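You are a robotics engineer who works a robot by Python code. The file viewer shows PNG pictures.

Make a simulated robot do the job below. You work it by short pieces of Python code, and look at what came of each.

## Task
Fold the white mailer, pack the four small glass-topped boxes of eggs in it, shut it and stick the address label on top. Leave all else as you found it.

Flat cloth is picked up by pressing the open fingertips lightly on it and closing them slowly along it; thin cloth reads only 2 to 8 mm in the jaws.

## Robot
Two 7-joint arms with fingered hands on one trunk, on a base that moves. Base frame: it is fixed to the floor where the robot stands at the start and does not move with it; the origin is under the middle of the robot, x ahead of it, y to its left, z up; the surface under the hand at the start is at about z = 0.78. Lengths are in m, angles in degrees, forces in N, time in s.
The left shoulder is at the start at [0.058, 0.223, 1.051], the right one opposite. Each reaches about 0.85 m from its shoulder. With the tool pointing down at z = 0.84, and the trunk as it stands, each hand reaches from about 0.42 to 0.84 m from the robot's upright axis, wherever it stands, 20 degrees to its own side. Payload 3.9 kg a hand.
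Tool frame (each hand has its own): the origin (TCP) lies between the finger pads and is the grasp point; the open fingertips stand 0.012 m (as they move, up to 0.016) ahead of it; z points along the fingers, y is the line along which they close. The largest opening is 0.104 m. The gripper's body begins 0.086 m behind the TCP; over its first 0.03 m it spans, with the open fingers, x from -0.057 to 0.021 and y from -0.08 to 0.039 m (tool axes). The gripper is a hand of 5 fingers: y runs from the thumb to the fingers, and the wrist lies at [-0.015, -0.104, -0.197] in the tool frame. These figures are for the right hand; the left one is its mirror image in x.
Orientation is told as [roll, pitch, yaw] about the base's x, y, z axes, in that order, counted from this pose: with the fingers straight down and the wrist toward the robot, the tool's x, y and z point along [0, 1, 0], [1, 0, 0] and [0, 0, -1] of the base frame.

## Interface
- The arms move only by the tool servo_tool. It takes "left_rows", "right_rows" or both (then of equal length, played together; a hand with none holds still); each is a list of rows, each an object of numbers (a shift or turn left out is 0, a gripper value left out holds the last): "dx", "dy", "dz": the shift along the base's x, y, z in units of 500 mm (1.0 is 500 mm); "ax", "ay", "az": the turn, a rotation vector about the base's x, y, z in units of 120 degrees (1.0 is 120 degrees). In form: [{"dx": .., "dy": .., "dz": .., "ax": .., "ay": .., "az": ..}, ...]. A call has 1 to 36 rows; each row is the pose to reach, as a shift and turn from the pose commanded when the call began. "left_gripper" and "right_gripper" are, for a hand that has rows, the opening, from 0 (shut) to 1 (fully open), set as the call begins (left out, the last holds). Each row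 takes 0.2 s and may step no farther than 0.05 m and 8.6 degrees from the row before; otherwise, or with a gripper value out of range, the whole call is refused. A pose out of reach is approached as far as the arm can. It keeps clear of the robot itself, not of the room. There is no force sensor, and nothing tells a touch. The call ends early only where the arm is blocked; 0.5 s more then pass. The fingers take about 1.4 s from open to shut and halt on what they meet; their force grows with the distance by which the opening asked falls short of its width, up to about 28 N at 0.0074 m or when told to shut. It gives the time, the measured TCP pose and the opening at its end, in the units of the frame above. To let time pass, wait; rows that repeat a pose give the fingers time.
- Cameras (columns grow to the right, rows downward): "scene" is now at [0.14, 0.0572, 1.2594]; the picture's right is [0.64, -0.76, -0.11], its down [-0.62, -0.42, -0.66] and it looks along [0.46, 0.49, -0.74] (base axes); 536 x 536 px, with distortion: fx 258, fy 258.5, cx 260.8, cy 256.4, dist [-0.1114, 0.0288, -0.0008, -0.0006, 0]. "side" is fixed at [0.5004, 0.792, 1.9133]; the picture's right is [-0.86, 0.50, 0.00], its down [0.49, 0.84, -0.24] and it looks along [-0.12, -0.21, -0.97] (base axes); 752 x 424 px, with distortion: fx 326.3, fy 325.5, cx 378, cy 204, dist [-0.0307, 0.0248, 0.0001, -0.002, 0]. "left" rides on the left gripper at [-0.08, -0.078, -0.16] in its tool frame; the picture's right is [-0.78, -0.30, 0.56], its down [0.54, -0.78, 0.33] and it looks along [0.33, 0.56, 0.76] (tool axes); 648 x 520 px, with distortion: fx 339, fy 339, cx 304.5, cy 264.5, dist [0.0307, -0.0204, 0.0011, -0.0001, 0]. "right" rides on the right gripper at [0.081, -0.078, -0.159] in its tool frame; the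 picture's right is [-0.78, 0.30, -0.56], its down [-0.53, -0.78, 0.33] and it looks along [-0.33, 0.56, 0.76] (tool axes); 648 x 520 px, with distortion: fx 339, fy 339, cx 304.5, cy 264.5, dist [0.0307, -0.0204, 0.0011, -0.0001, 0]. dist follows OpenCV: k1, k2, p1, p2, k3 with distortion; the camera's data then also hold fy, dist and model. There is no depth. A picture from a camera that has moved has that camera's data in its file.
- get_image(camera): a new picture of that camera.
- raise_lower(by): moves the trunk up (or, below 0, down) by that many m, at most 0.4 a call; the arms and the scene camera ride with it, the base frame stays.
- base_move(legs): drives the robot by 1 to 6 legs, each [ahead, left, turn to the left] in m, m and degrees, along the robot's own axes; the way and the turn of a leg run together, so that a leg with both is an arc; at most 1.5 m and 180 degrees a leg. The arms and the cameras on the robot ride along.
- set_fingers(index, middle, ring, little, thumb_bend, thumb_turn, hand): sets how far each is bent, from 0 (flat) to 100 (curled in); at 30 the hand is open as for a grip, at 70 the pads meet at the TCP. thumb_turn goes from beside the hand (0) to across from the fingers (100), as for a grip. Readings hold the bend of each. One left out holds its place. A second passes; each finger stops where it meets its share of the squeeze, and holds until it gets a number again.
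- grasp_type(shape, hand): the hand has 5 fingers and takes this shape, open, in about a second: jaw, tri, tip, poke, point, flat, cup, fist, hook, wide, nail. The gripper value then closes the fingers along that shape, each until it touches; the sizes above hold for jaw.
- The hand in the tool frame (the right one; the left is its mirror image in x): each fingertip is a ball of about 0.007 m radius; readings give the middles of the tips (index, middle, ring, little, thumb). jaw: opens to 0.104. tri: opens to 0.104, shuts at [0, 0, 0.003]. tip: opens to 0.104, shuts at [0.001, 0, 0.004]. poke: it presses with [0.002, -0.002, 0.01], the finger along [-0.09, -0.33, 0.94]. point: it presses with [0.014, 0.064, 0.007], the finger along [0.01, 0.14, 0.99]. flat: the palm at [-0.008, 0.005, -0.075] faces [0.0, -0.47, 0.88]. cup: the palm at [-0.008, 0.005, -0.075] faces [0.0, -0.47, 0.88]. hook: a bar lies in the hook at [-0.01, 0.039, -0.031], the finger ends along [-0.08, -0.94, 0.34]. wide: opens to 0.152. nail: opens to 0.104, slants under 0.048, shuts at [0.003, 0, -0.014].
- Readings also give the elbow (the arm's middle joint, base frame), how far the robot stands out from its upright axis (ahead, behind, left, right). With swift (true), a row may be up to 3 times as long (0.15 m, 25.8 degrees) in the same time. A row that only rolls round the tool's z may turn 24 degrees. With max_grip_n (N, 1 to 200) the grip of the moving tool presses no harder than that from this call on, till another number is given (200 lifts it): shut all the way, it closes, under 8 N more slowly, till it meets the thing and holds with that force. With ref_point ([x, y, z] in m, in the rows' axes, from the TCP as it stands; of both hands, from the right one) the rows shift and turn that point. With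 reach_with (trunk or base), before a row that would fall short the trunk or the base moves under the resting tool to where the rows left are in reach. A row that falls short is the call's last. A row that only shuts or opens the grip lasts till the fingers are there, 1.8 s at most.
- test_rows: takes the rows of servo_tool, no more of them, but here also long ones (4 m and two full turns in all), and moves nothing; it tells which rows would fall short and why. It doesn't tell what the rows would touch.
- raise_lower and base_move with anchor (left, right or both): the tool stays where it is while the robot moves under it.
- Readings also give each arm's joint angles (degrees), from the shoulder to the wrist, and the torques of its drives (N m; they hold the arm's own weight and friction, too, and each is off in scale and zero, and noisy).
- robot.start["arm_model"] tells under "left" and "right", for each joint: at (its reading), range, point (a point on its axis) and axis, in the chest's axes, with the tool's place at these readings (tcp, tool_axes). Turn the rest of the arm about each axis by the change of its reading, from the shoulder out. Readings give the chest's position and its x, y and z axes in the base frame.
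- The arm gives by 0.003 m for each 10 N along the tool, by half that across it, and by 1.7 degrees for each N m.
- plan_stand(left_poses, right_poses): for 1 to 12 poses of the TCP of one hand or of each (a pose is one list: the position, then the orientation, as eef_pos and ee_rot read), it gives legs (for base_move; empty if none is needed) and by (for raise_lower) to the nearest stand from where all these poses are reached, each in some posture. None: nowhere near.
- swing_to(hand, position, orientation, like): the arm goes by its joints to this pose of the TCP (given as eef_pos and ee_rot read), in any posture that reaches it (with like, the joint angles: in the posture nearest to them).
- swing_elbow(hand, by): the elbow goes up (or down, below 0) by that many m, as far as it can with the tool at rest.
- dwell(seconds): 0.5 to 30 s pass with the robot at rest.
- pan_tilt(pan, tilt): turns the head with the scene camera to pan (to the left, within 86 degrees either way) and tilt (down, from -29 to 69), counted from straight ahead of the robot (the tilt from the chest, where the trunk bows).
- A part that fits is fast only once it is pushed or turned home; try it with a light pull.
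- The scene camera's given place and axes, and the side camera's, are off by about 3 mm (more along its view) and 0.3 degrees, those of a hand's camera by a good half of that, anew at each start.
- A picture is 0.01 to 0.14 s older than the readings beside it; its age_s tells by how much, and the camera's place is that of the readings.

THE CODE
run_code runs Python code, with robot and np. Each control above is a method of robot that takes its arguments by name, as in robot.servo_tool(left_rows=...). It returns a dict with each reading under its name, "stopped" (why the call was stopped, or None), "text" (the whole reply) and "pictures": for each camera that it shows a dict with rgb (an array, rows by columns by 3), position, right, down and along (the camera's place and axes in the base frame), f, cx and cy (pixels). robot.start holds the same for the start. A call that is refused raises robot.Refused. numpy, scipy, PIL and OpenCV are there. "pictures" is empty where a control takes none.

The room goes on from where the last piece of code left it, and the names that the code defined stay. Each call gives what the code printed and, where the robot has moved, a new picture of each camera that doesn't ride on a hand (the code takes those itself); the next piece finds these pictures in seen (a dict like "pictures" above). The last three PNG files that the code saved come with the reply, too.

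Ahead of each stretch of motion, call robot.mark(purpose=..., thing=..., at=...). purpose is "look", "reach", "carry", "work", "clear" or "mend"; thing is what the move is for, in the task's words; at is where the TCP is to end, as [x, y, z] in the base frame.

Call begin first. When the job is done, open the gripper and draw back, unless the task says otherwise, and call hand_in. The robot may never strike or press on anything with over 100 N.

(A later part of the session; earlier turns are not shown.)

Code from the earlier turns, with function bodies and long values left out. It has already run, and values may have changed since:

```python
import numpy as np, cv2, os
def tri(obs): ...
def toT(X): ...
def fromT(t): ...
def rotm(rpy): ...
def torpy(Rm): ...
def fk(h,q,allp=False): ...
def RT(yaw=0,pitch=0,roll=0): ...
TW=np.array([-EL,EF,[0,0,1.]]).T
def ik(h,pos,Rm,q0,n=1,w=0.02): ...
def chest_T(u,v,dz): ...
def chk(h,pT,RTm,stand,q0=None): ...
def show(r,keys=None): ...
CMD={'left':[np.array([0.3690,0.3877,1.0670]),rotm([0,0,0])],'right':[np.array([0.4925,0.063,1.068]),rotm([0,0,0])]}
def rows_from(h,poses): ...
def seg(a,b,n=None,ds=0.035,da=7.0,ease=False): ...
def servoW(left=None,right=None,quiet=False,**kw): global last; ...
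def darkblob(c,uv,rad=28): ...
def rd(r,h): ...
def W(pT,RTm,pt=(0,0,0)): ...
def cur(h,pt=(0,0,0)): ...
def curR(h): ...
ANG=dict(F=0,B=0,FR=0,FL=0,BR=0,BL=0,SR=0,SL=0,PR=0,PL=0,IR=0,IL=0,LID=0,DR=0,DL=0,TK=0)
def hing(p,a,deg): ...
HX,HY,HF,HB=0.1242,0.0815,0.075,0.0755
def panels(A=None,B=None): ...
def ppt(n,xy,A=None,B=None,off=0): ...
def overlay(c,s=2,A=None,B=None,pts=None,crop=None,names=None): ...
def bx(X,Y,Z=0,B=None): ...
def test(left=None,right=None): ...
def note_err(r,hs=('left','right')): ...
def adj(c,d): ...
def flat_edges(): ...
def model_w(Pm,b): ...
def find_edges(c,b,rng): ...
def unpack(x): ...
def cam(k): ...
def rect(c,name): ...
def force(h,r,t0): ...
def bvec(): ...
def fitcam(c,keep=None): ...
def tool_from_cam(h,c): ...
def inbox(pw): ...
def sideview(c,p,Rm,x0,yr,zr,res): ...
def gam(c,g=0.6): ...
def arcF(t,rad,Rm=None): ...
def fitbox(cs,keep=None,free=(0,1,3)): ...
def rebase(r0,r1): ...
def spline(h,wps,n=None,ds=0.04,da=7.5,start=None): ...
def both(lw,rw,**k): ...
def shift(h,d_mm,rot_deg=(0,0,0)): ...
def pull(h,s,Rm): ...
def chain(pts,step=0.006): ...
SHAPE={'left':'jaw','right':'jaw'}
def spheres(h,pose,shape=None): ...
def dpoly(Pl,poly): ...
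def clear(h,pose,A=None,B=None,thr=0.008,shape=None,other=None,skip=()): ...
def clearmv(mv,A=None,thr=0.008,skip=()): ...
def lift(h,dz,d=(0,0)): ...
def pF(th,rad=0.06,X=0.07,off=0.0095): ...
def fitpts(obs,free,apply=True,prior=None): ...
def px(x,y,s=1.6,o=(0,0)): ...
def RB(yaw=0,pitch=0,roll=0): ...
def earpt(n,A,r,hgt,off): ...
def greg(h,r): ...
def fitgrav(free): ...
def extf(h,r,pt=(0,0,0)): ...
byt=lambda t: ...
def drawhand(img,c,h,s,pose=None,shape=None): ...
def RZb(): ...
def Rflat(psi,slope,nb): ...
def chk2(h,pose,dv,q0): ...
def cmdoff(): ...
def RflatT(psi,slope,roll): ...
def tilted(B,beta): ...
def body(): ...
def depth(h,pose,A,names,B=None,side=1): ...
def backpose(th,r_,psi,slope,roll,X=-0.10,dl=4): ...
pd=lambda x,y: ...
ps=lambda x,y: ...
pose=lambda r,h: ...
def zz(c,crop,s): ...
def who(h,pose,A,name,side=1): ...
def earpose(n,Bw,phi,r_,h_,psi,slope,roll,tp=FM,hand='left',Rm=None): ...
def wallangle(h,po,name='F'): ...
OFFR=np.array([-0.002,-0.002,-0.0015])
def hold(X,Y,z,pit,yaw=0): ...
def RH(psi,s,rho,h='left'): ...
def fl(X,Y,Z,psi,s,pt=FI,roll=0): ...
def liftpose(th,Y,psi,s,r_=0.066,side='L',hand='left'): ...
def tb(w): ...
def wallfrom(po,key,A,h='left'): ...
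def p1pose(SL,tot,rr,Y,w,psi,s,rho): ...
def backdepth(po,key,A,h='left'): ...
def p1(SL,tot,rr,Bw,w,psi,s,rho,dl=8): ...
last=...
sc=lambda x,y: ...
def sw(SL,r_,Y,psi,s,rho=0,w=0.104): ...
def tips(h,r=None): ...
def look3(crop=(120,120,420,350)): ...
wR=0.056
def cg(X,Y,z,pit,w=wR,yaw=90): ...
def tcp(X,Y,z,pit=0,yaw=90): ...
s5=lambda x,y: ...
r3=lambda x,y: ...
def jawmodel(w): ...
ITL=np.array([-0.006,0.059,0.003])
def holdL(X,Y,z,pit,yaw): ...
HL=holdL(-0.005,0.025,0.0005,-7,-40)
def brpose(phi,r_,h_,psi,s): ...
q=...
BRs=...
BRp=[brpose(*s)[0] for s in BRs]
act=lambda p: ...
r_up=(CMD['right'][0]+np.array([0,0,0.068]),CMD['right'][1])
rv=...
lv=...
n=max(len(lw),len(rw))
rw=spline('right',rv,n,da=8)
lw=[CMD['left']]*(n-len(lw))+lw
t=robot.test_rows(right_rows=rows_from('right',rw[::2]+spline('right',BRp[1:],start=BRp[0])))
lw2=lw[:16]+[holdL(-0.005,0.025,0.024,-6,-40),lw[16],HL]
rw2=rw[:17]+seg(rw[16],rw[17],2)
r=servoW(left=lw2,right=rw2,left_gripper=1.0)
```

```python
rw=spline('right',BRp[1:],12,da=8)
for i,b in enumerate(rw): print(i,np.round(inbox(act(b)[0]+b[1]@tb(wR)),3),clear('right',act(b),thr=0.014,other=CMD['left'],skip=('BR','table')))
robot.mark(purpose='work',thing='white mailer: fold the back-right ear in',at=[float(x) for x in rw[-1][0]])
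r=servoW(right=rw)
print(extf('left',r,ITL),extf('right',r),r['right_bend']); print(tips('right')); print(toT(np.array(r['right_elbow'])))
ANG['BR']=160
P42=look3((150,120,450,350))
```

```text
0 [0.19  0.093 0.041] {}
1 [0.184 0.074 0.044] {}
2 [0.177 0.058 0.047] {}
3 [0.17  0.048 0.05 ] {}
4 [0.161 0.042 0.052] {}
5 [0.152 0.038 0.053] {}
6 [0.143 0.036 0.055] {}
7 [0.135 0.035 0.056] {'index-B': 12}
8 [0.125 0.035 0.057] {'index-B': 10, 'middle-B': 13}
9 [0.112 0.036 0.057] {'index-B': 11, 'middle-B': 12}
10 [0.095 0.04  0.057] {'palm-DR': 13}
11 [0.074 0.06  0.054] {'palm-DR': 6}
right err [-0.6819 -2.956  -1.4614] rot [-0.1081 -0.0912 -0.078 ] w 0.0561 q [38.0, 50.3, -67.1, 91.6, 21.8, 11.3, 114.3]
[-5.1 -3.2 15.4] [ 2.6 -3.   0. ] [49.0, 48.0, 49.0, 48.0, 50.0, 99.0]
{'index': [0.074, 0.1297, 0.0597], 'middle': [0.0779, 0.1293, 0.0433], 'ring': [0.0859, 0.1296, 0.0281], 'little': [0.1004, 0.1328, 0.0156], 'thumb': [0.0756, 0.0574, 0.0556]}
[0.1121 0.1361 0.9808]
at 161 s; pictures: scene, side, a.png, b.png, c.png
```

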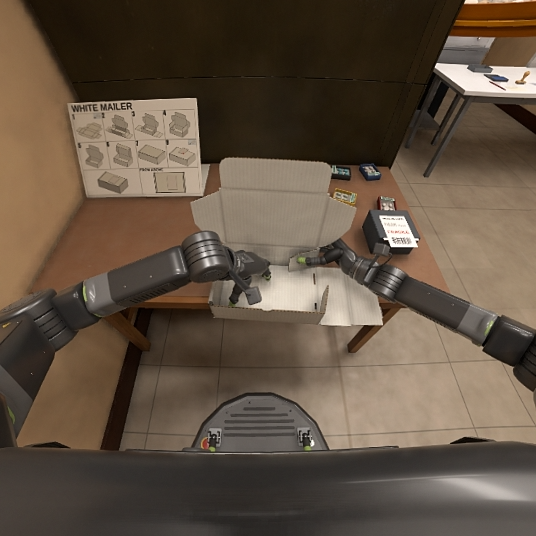

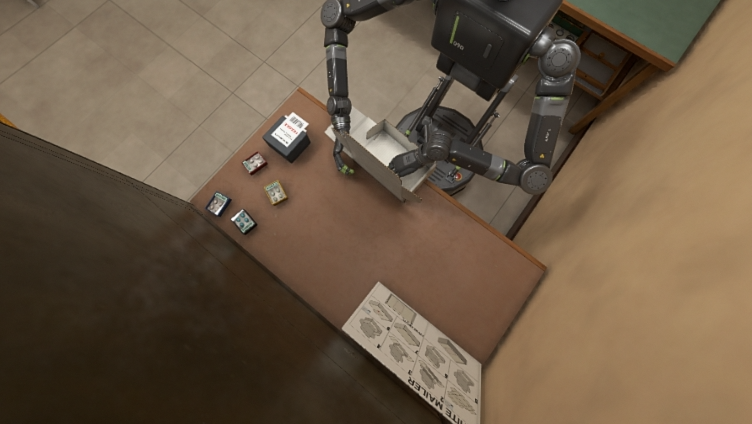

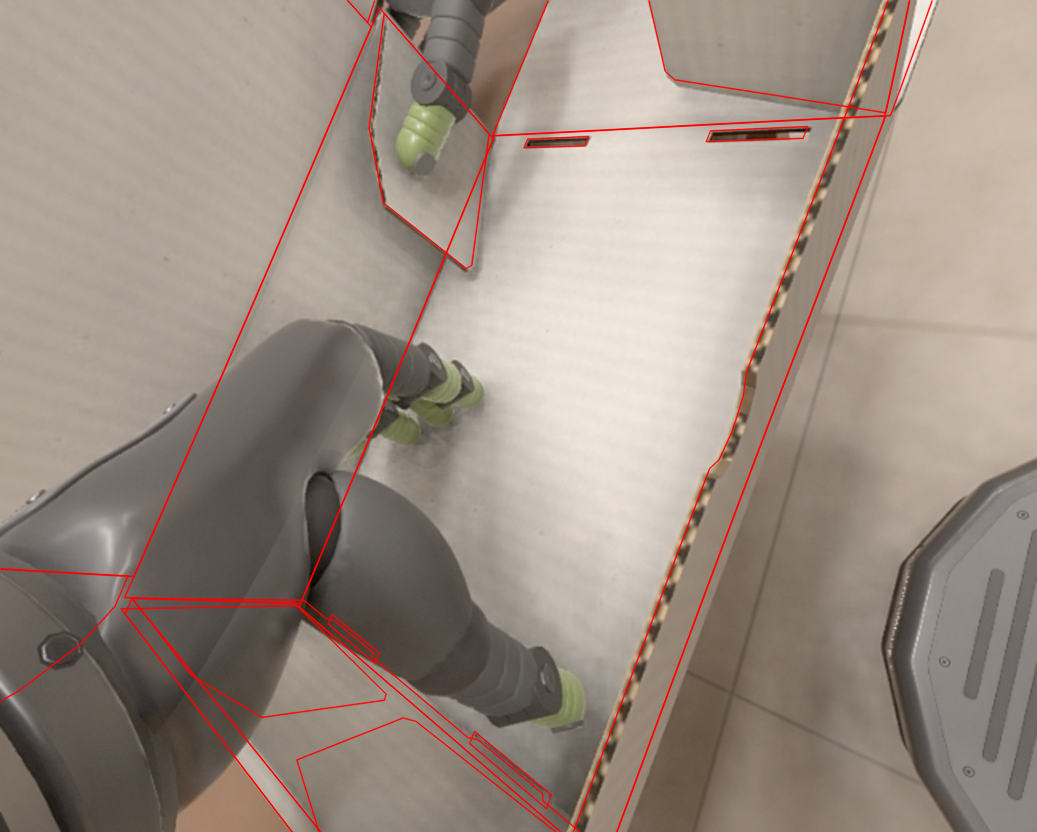

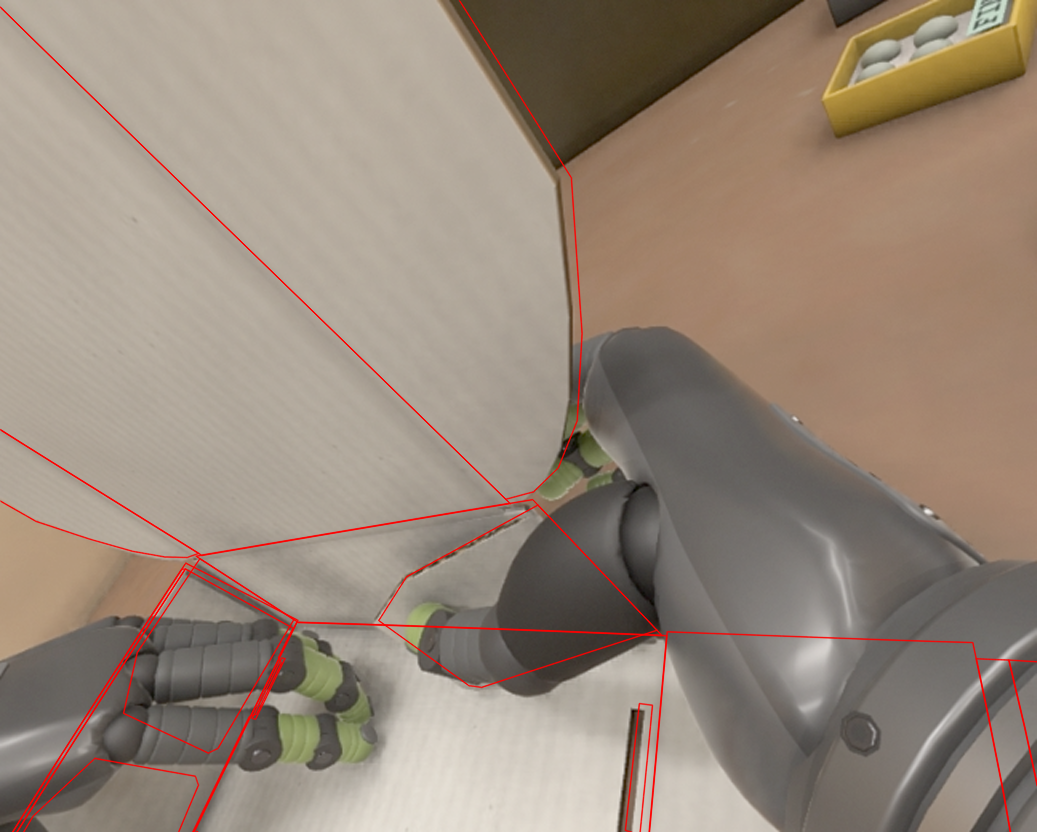

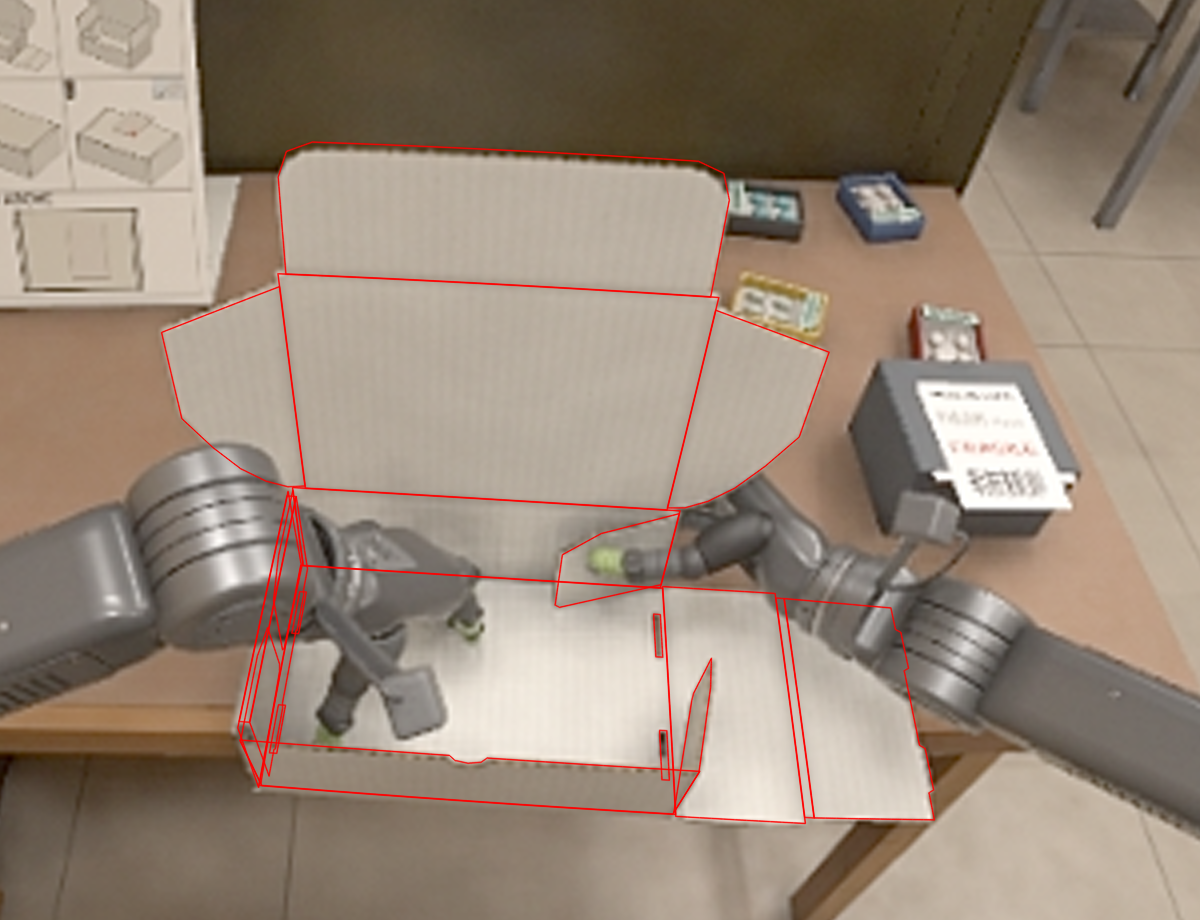

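```python
IR_=np.array([0.0055,0.0355,0.0037]); MR_=np.array([-0.011,0.0355,0.0042])
def rp(X,Y,Z,psi,s,rho=0,pt=IR_): return W(bx(X,Y,Z)-OFFR,RH(psi,s,rho,'right'),pt)
rel=[brpose(*s)[0] for s in [(130,0.052,0.053,88,13),(100,0.052,0.053,86,12),(72,0.056,0.053,83,11)]]
out=[rp(0.178,0.075,0.064,80,10),rp(0.186,-0.01,0.066,76,8),rp(0.186,-0.118,0.056,72,4),rp(0.184,-0.128,0.0,70,0),rp(0.182,-0.110,-0.021,70,-3),rp(0.182,-0.060,-0.021,70,-3)]
rwA=rel+spline('right',out,start=rel[-1],ds=0.036)
q=last['right_joint angles']
for i,b in enumerate(rwA):
    q,ep,er,el=chk2('right',b,0,q)
    print(i,np.round(inbox(act(b)[0]+b[1]@IR_),3),clear('right',act(b),dict(ANG,BR=72),thr=0.012,other=CMD['left'],skip=('BR',) if i<3 else ()),el)
def lr(SR,r_,Y,psi,s,rho=0,tot=0,pt=IR_):
    A=dict(ANG,SR=SR,PR=tot*.55,IR=tot*.45,BR=90,FR=90)
    p=ppt('SR',(HX+r_,Y),A,off=-0.0095) if r_<0.078 else ppt('IR',(HX+r_,Y),A,off=-0.0095)
    Rm=RH(psi,s,rho,'right'); return W(p-OFFR,Rm,pt),A
print()
for st in [(3,0.06,-0.06,70,-3),(14,0.06,-0.06,70,-3),(28,0.062,-0.06,71,-2),(42,0.068,-0.058,73,2),(55,0.09,-0.052,78,8,15),(67,0.112,-0.044,84,16,42),(78,0.128,-0.036,88,24,70),(88,0.135,-0.03,90,30,90)]:
    po,A=lr(*st); q,ep,er,el=chk2('right',po,0,q)
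    print(st[0],np.round(inbox(act(po)[0]+po[1]@IR_),3),np.round(q),clear('right',act(po),A,thr=0.008,other=CMD['left']))
```

```text
0 [0.097 0.111 0.062] {} [0.14 0.13 1.01]
1 [0.126 0.104 0.063] {'index-B': 8, 'middle-B': 10} [0.15 0.11 1.01]
2 [0.156 0.107 0.062] {} [0.16 0.09 1.02]
3 [0.176 0.079 0.064] {'thumb-BR': 11, 'little-SR': 12, 'little-PR': 12} [0.17 0.06 1.02]
4 [0.184 0.048 0.065] {} [0.18 0.03 1.02]
5 [0.185 0.013 0.066] {} [0.18 0.02 1.03]
6 [ 0.186 -0.021  0.066] {} [0.19 0.01 1.05]
7 [ 0.187 -0.061  0.064] {'little-SR': 12, 'little-PR': 11, 'little-IR': 11} [0.19 0.   1.06]
8 [ 0.187 -0.098  0.061] {} [ 0.19 -0.01  1.06]
9 [ 0.186 -0.119  0.055] {} [ 0.19 -0.01  1.05]
10 [ 0.184 -0.126  0.024] {} [ 0.18 -0.02  1.02]
11 [ 0.183 -0.124 -0.011] {} [ 0.15 -0.03  0.98]
12 [ 0.181 -0.096 -0.021] {} [ 0.14 -0.03  0.96]
13 [ 0.182 -0.06  -0.021] {'index-SR': 12, 'index-PR': 11, 'index-IR': 11} [ 0.14 -0.02  0.96]

3 [ 0.185 -0.06  -0.006] [ -4.  57. -60.  99.  60.  52.  67.] {'index-SR': 0, 'index-PR': 1, 'index-IR': 1}
14 [ 0.185 -0.06   0.005] [ -4.  59. -60. 102.  62.  52.  66.] {'index-SR': 0, 'index-PR': 4, 'index-IR': 5}
28 [ 0.183 -0.06   0.021] [ -4.  62. -60. 106.  65.  50.  64.] {'index-SR': 0, 'index-PR': 6}
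42 [ 0.181 -0.058  0.038] [ -2.  67. -61. 112.  69.  46.  59.] {'index-SR': 0, 'index-PR': 4, 'index-IR': 8}
55 [ 0.184 -0.052  0.068] [  1.  71. -59. 111.  58.  46.  58.] {'index-SR': 7, 'index-PR': 3, 'index-IR': 0}
67 [ 0.177 -0.044  0.099] [  6.  70. -54. 103.  32.  50.  61.] {'index-IR': 0}
78 [ 0.16  -0.036  0.123] [ 16.  65. -49.  94.   5.  59.  66.] {'index-IR': 1, 'middle-IR': 4}
88 [ 0.138 -0.03   0.135] [ 32.  61. -55.  89.  -8.  66.  63.] {'index-IR': 1, 'middle-IR': 0, 'ring-IR': 3}
at 161 s; pictures: none, as the robot has not moved
```

```python
robot.mark(purpose='reach',thing='white mailer: right side wall',at=[float(x) for x in rwA[-1][0]])
r=servoW(right=rwA)
print(extf('left',r,ITL),extf('right',r),r['right_bend']); print(tips('right')); print(toT(np.array(r['right_elbow'])))
ANG['BR']=74
P43=look3((150,120,450,350))
```

```text
right err [-4.5273 -1.4724  0.3861] rot [0.1722 0.1426 0.0221] w 0.0567 q [-23.9, 40.6, -25.9, 96.0, 25.4, 38.4, 90.5]
[-1.8  0.8 14. ] [ 1.2 -0.9  0.4] [49.0, 48.0, 49.0, 48.0, 47.0, 100.0]
{'index': [0.1791, -0.0596, -0.0184], 'middle': [0.1782, -0.0596, -0.0352], 'ring': [0.1815, -0.0603, -0.052], 'little': [0.1924, -0.0605, -0.0681], 'thumb': [0.1561, -0.1267, -0.0247]}
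[ 0.0868 -0.0989  0.9241]
at 167 s; pictures: scene, side, a.png, b.png, c.png
```

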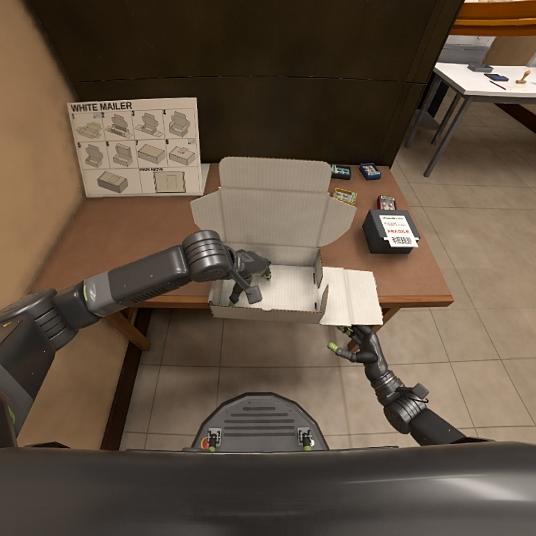

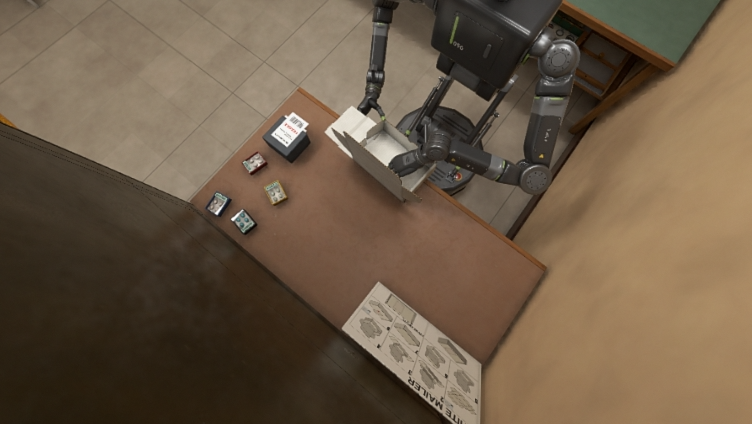

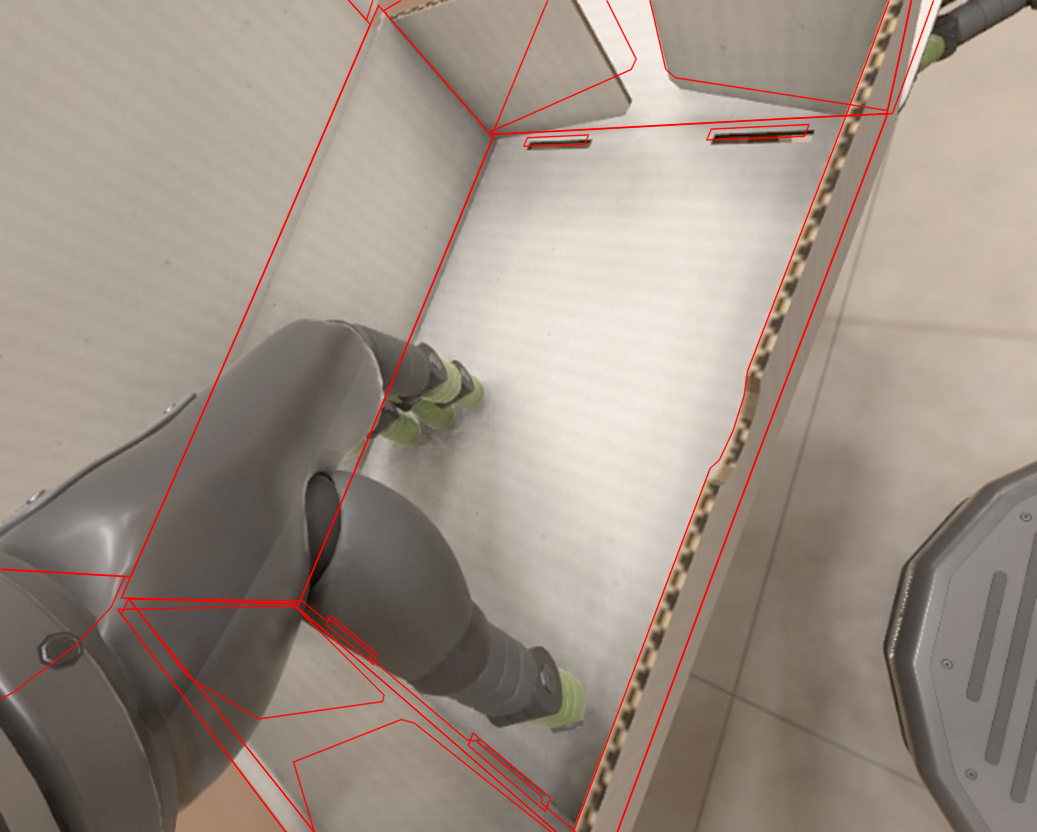

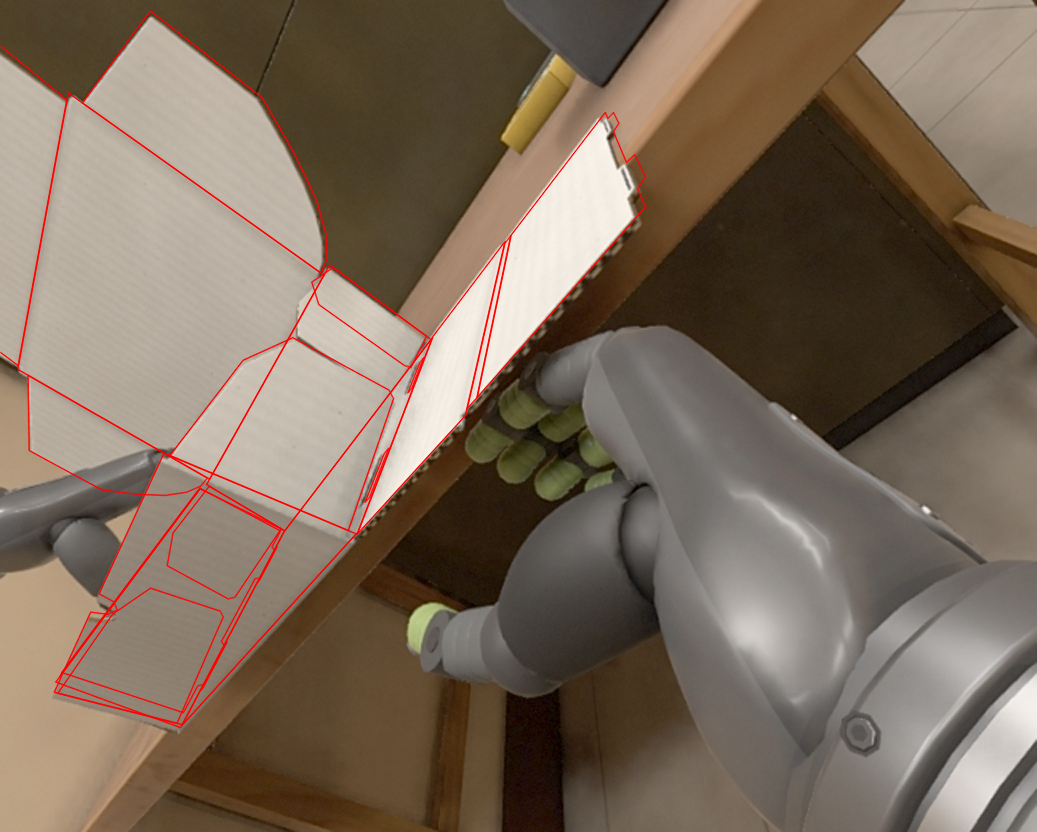

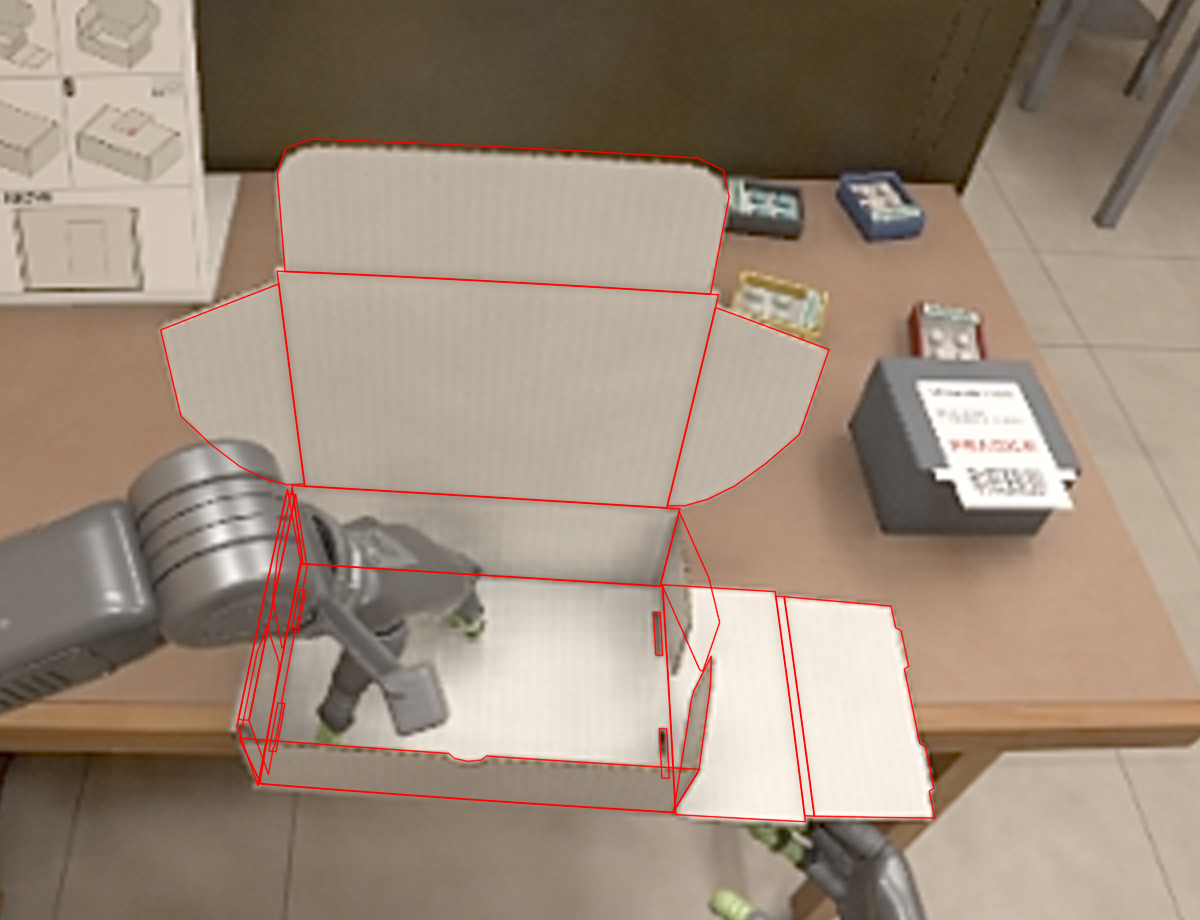

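```python
ANG['BR']=88
sts=[(3,0.06,-0.06,70,-3),(14,0.06,-0.06,70,-3),(28,0.062,-0.06,71,-2),(42,0.068,-0.058,73,2),(55,0.09,-0.05,78,8,15),(67,0.112,-0.04,84,16,42),(78,0.128,-0.03,88,24,70),(88,0.135,-0.022,90,30,90)]
wp=[lr(*s)[0] for s in sts]
rw=seg(CMD['right'],wp[0],1)+spline('right',wp[1:4],4,start=wp[0])+spline('right',wp[4:],start=wp[3],da=8)
print(len(rw)); t=robot.test_rows(right_rows=rows_from('right',rw)); print(t['text'][:100])
robot.mark(purpose='work',thing='white mailer: raise the right side wall',at=[float(x) for x in rw[-1][0]])
r=servoW(right=rw)
print(extf('left',r,ITL),extf('right',r),r['right_bend']); print(tips('right')); print(toT(np.array(r['right_elbow'])))
ANG.update(SR=88,FR=88)
P44=look3((150,120,450,350))
```

```text
18
every row is in reach
right fingertips at the last pose, as now bent (base frame): [[0.26, 0.308, 0.
right err [-1.7569 -1.7254 -3.2923] rot [-0.192   0.1141 -0.2315] w 0.0565 q [20.1, 53.3, -33.9, 87.6, -22.9, 69.5, 74.8]
[-1.9 -0.  15. ] [ 2.9 -0.6 -0.7] [48.0, 48.0, 49.0, 48.0, 47.0, 100.0]
{'index': [0.1399, -0.0221, 0.1322], 'middle': [0.1387, -0.0053, 0.1323], 'ring': [0.1423, 0.0113, 0.1347], 'little': [0.1503, 0.0268, 0.1433], 'thumb': [0.1752, -0.0164, 0.0719]}
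[0.1345 0.076  0.9663]
at 175 s; pictures: scene, side, a.png, b.png, c.png
```

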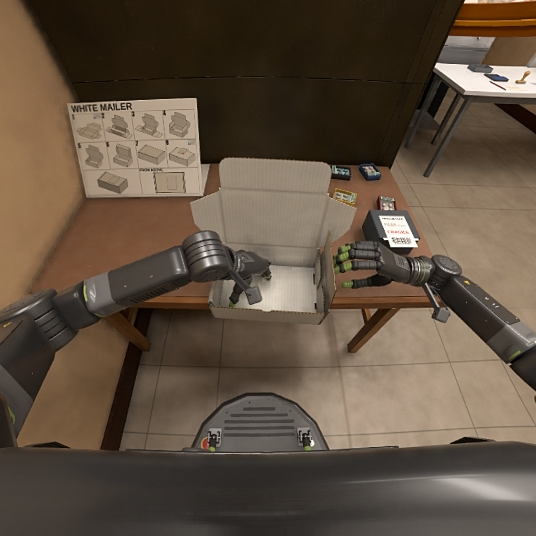

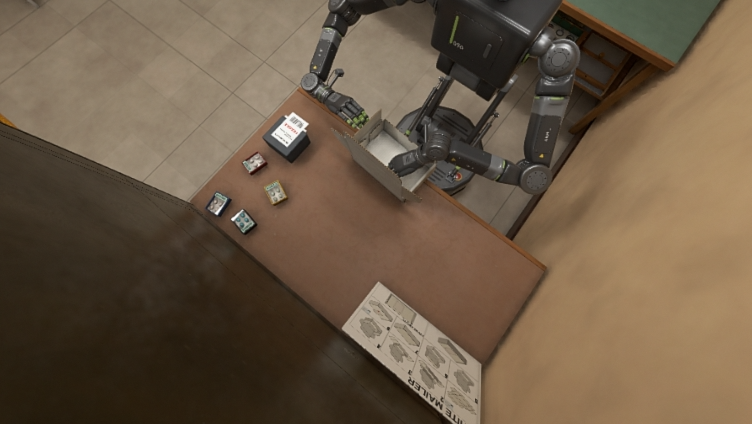

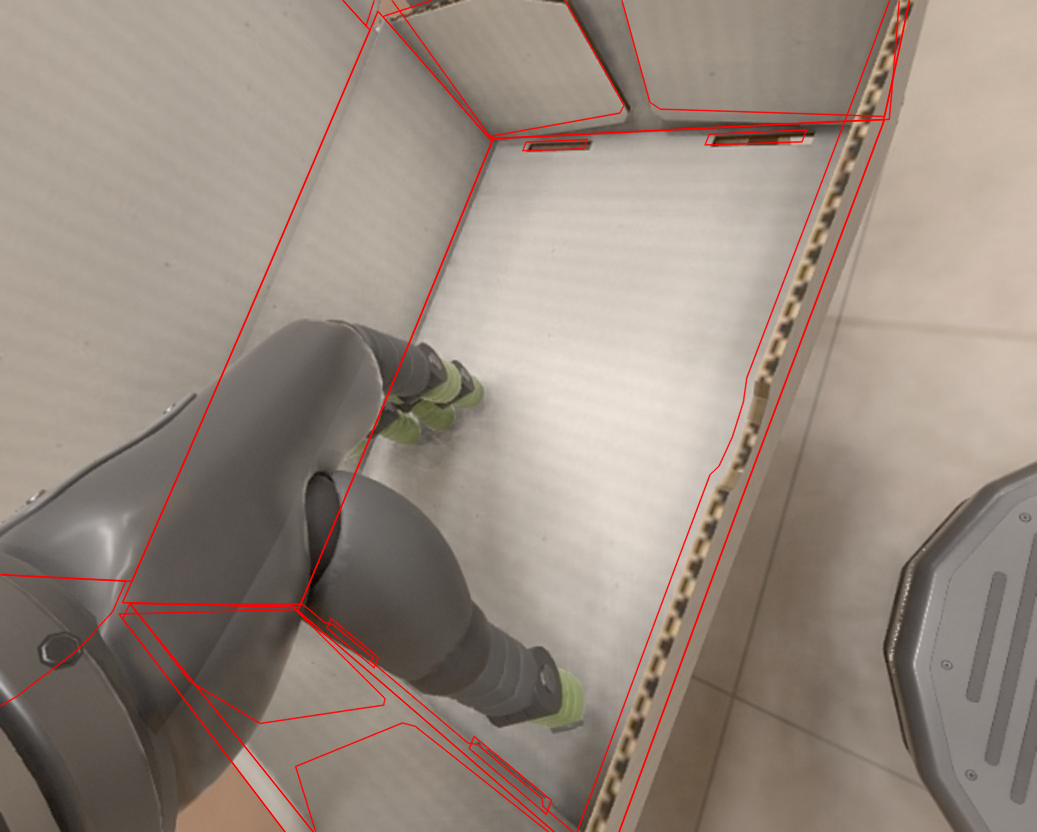

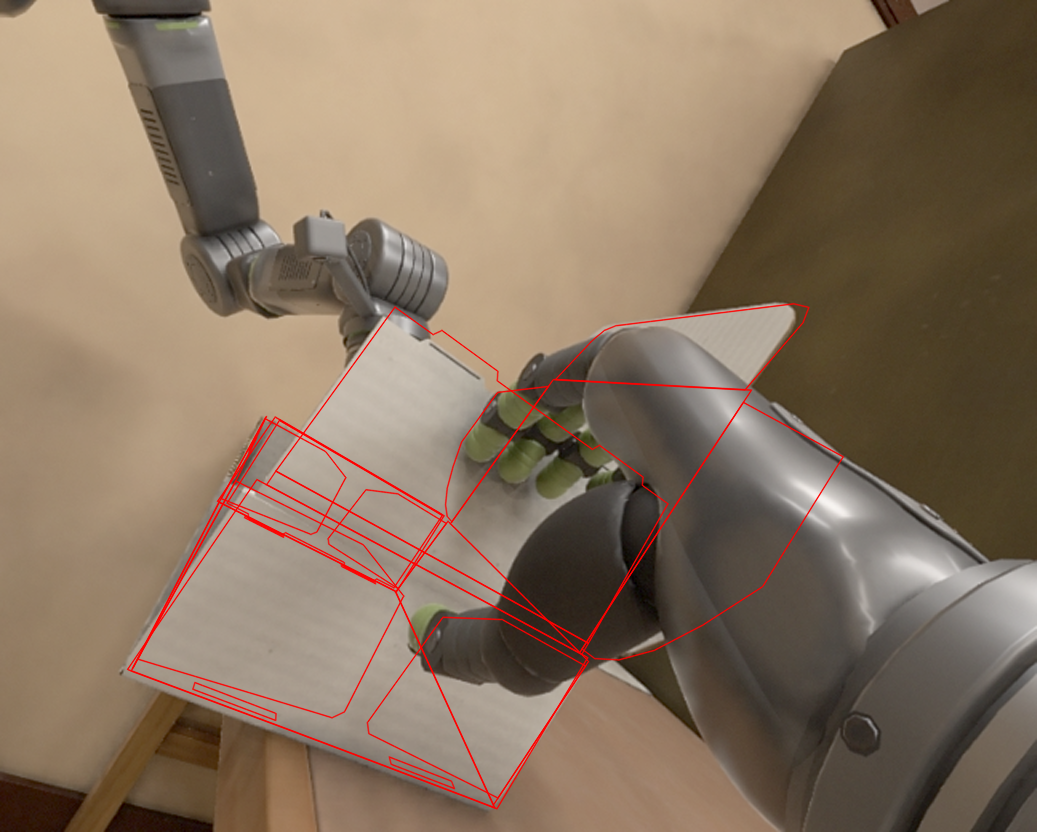

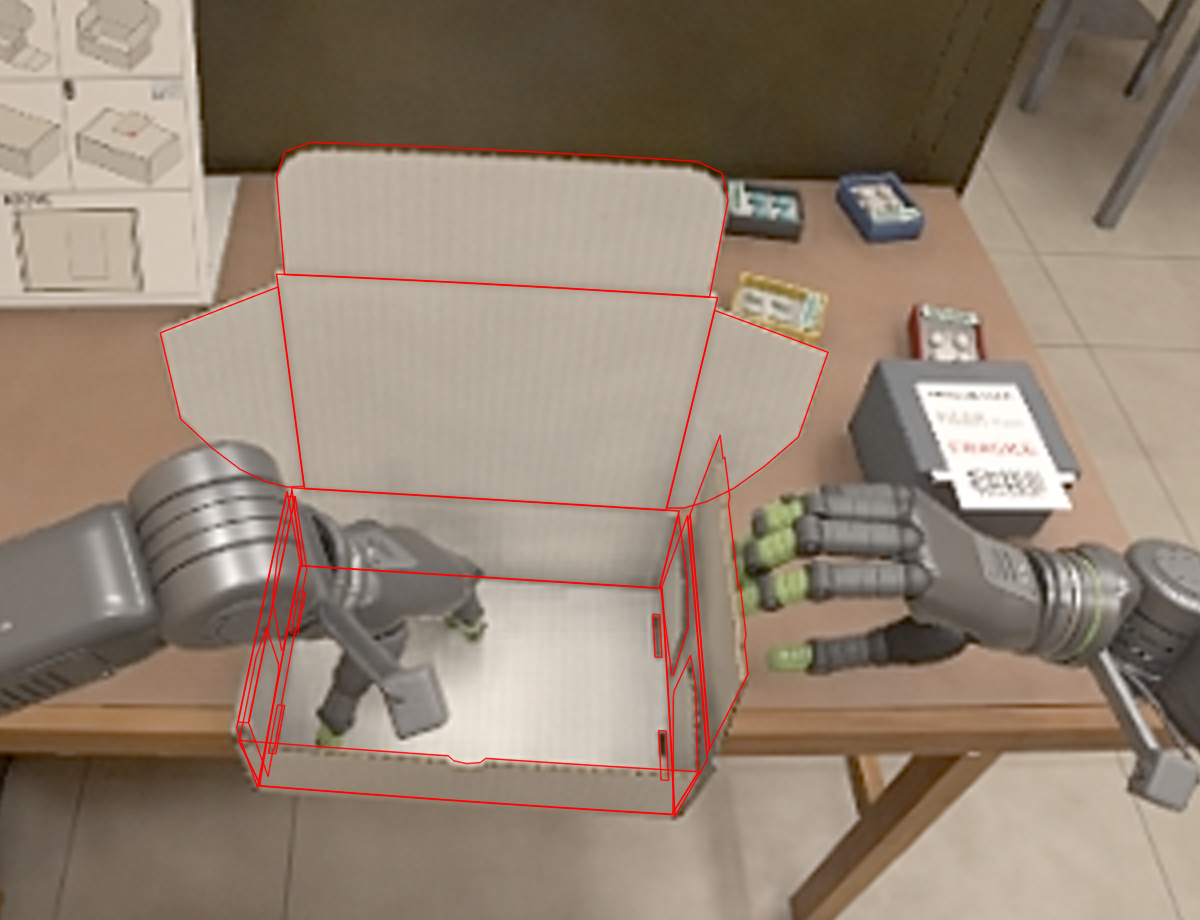

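```python
def rollR(tot,rr,pit,Y=0.0):
    A=dict(ANG,SR=90,PR=tot*.53,IR=tot*.47,BR=90,FR=90)
    return W(ppt('IR',(0.2075+rr,Y),A,off=-0.0093)-OFFR,RB(90,pit,0),MR_),A
sts=[(16,0.052,55),(38,0.052,48),(60,0.052,39),(82,0.052,28),(102,0.053,16),(118,0.056,5),(130,0.059,-2)]
wp=[]
for s in sts:
    po,A=rollR(*s,Y=-0.002); wp.append(po); a=act(po)
    print(s,np.round(inbox(a[0]+a[1]@MR_),3),np.round(inbox(a[0]+a[1]@tb(wR)),3),clear('right',a,A,thr=0.008,other=CMD['left']))
rw=spline('right',wp,12,da=8)
t=robot.test_rows(right_rows=rows_from('right',rw)); print(t['text'][:100])
```

```text
(16, 0.052, 55) [ 0.118 -0.002  0.136] [ 0.16  -0.013  0.079] {'index-IR': 1, 'middle-IR': 0, 'ring-IR': 3}
(38, 0.052, 48) [ 0.098 -0.002  0.13 ] [ 0.146 -0.013  0.078] {'index-IR': 1, 'middle-IR': 0, 'ring-IR': 4}
(60, 0.052, 39) [ 0.081 -0.002  0.116] [ 0.137 -0.013  0.073] {'thumb-FR': 6, 'thumb-SR': 3, 'thumb-PR': 4, 'index-IR': 1, 'middle-IR': 0, 'ring-IR': 4}
(82, 0.052, 28) [ 0.07  -0.002  0.098] [ 0.133 -0.013  0.066] {'thumb-FR': 1, 'thumb-SR': -1, 'thumb-PR': 5, 'index-IR': 1, 'middle-IR': 0, 'ring-IR': 4}
(102, 0.053, 16) [ 0.066 -0.002  0.079] [ 0.134 -0.013  0.061] {'thumb-FR': 2, 'thumb-SR': 0, 'thumb-PR': 7, 'index-IR': 1, 'middle-IR': 0, 'ring-IR': 4}
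(118, 0.056, 5) [ 0.065 -0.002  0.062] [ 0.136 -0.013  0.058] {'thumb-FR': 4, 'thumb-SR': 2, 'thumb-PR': 7, 'index-IR': 0, 'middle-IR': 0, 'ring-IR': 4}
(130, 0.059, -2) [ 0.068 -0.002  0.049] [ 0.139 -0.013  0.053] {'thumb-FR': 6, 'thumb-SR': 4, 'thumb-PR': 8, 'index-IR': 0, 'middle-IR': 0, 'ring-IR': 3}
every row is in reach
right fingertips at the last pose, as now bent (base frame): [[0.242, 0.376, 0
at 177 s; pictures: scene, side
```

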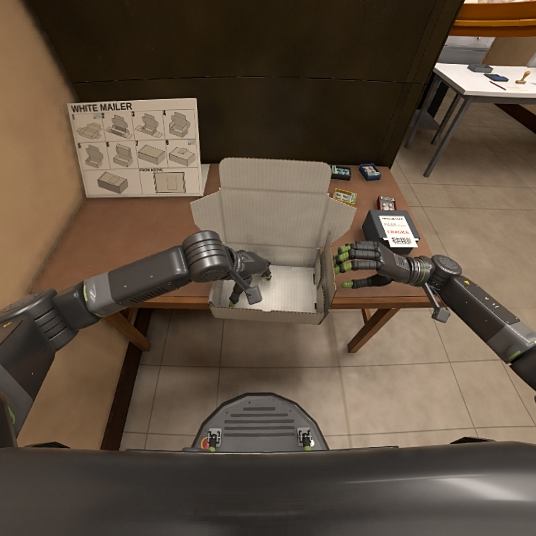

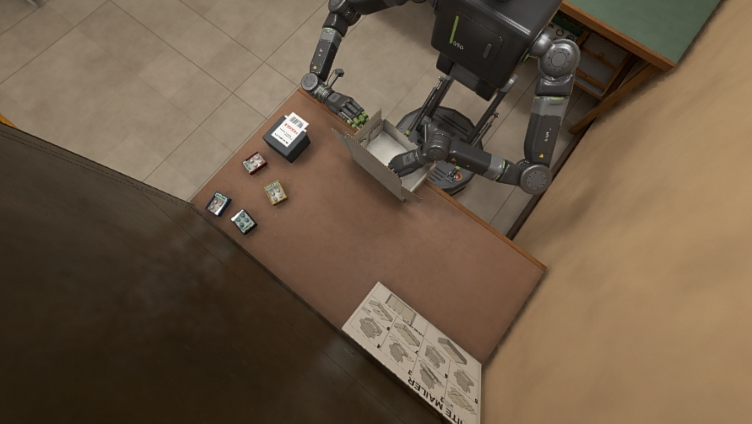

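```python
sts=[(16,0.051,55),(38,0.050,48),(60,0.049,39),(82,0.048,28),(102,0.050,16),(117,0.054,6),(128,0.058,0)]
wp=[rollR(*s,Y=-0.002)[0] for s in sts]
rw=spline('right',wp,12,da=8)
robot.mark(purpose='work',thing='white mailer: roll the right inner wall over the ears',at=[float(x) for x in rw[-1][0]])
r=servoW(right=rw)
print(extf('left',r,ITL),extf('right',r),r['right_bend']); print(tips('right')); print(toT(np.array(r['right_elbow'])))
ANG.update(SR=88,PR=66,IR=60)
P45=look3((150,120,450,350))
```

```text
right err [-4.4035  0.1901 -1.7079] rot [ 0.3131  0.1788 -0.2786] w 0.0564 q [59.4, 50.9, -70.3, 109.1, -90.8, 58.4, 143.4]
[-1.6 -0.4 14.6] [-0.8 -0.   2.4] [48.0, 48.0, 49.0, 48.0, 47.0, 100.0]
{'index': [0.0648, -0.0158, 0.0512], 'middle': [0.0648, 0.0008, 0.0508], 'ring': [0.065, 0.0165, 0.0559], 'little': [0.0616, 0.032, 0.0672], 'thumb': [0.1358, -0.0111, 0.0528]}
[0.115  0.1875 1.0415]
at 181 s; pictures: scene, side, a.png, b.png, c.png
```

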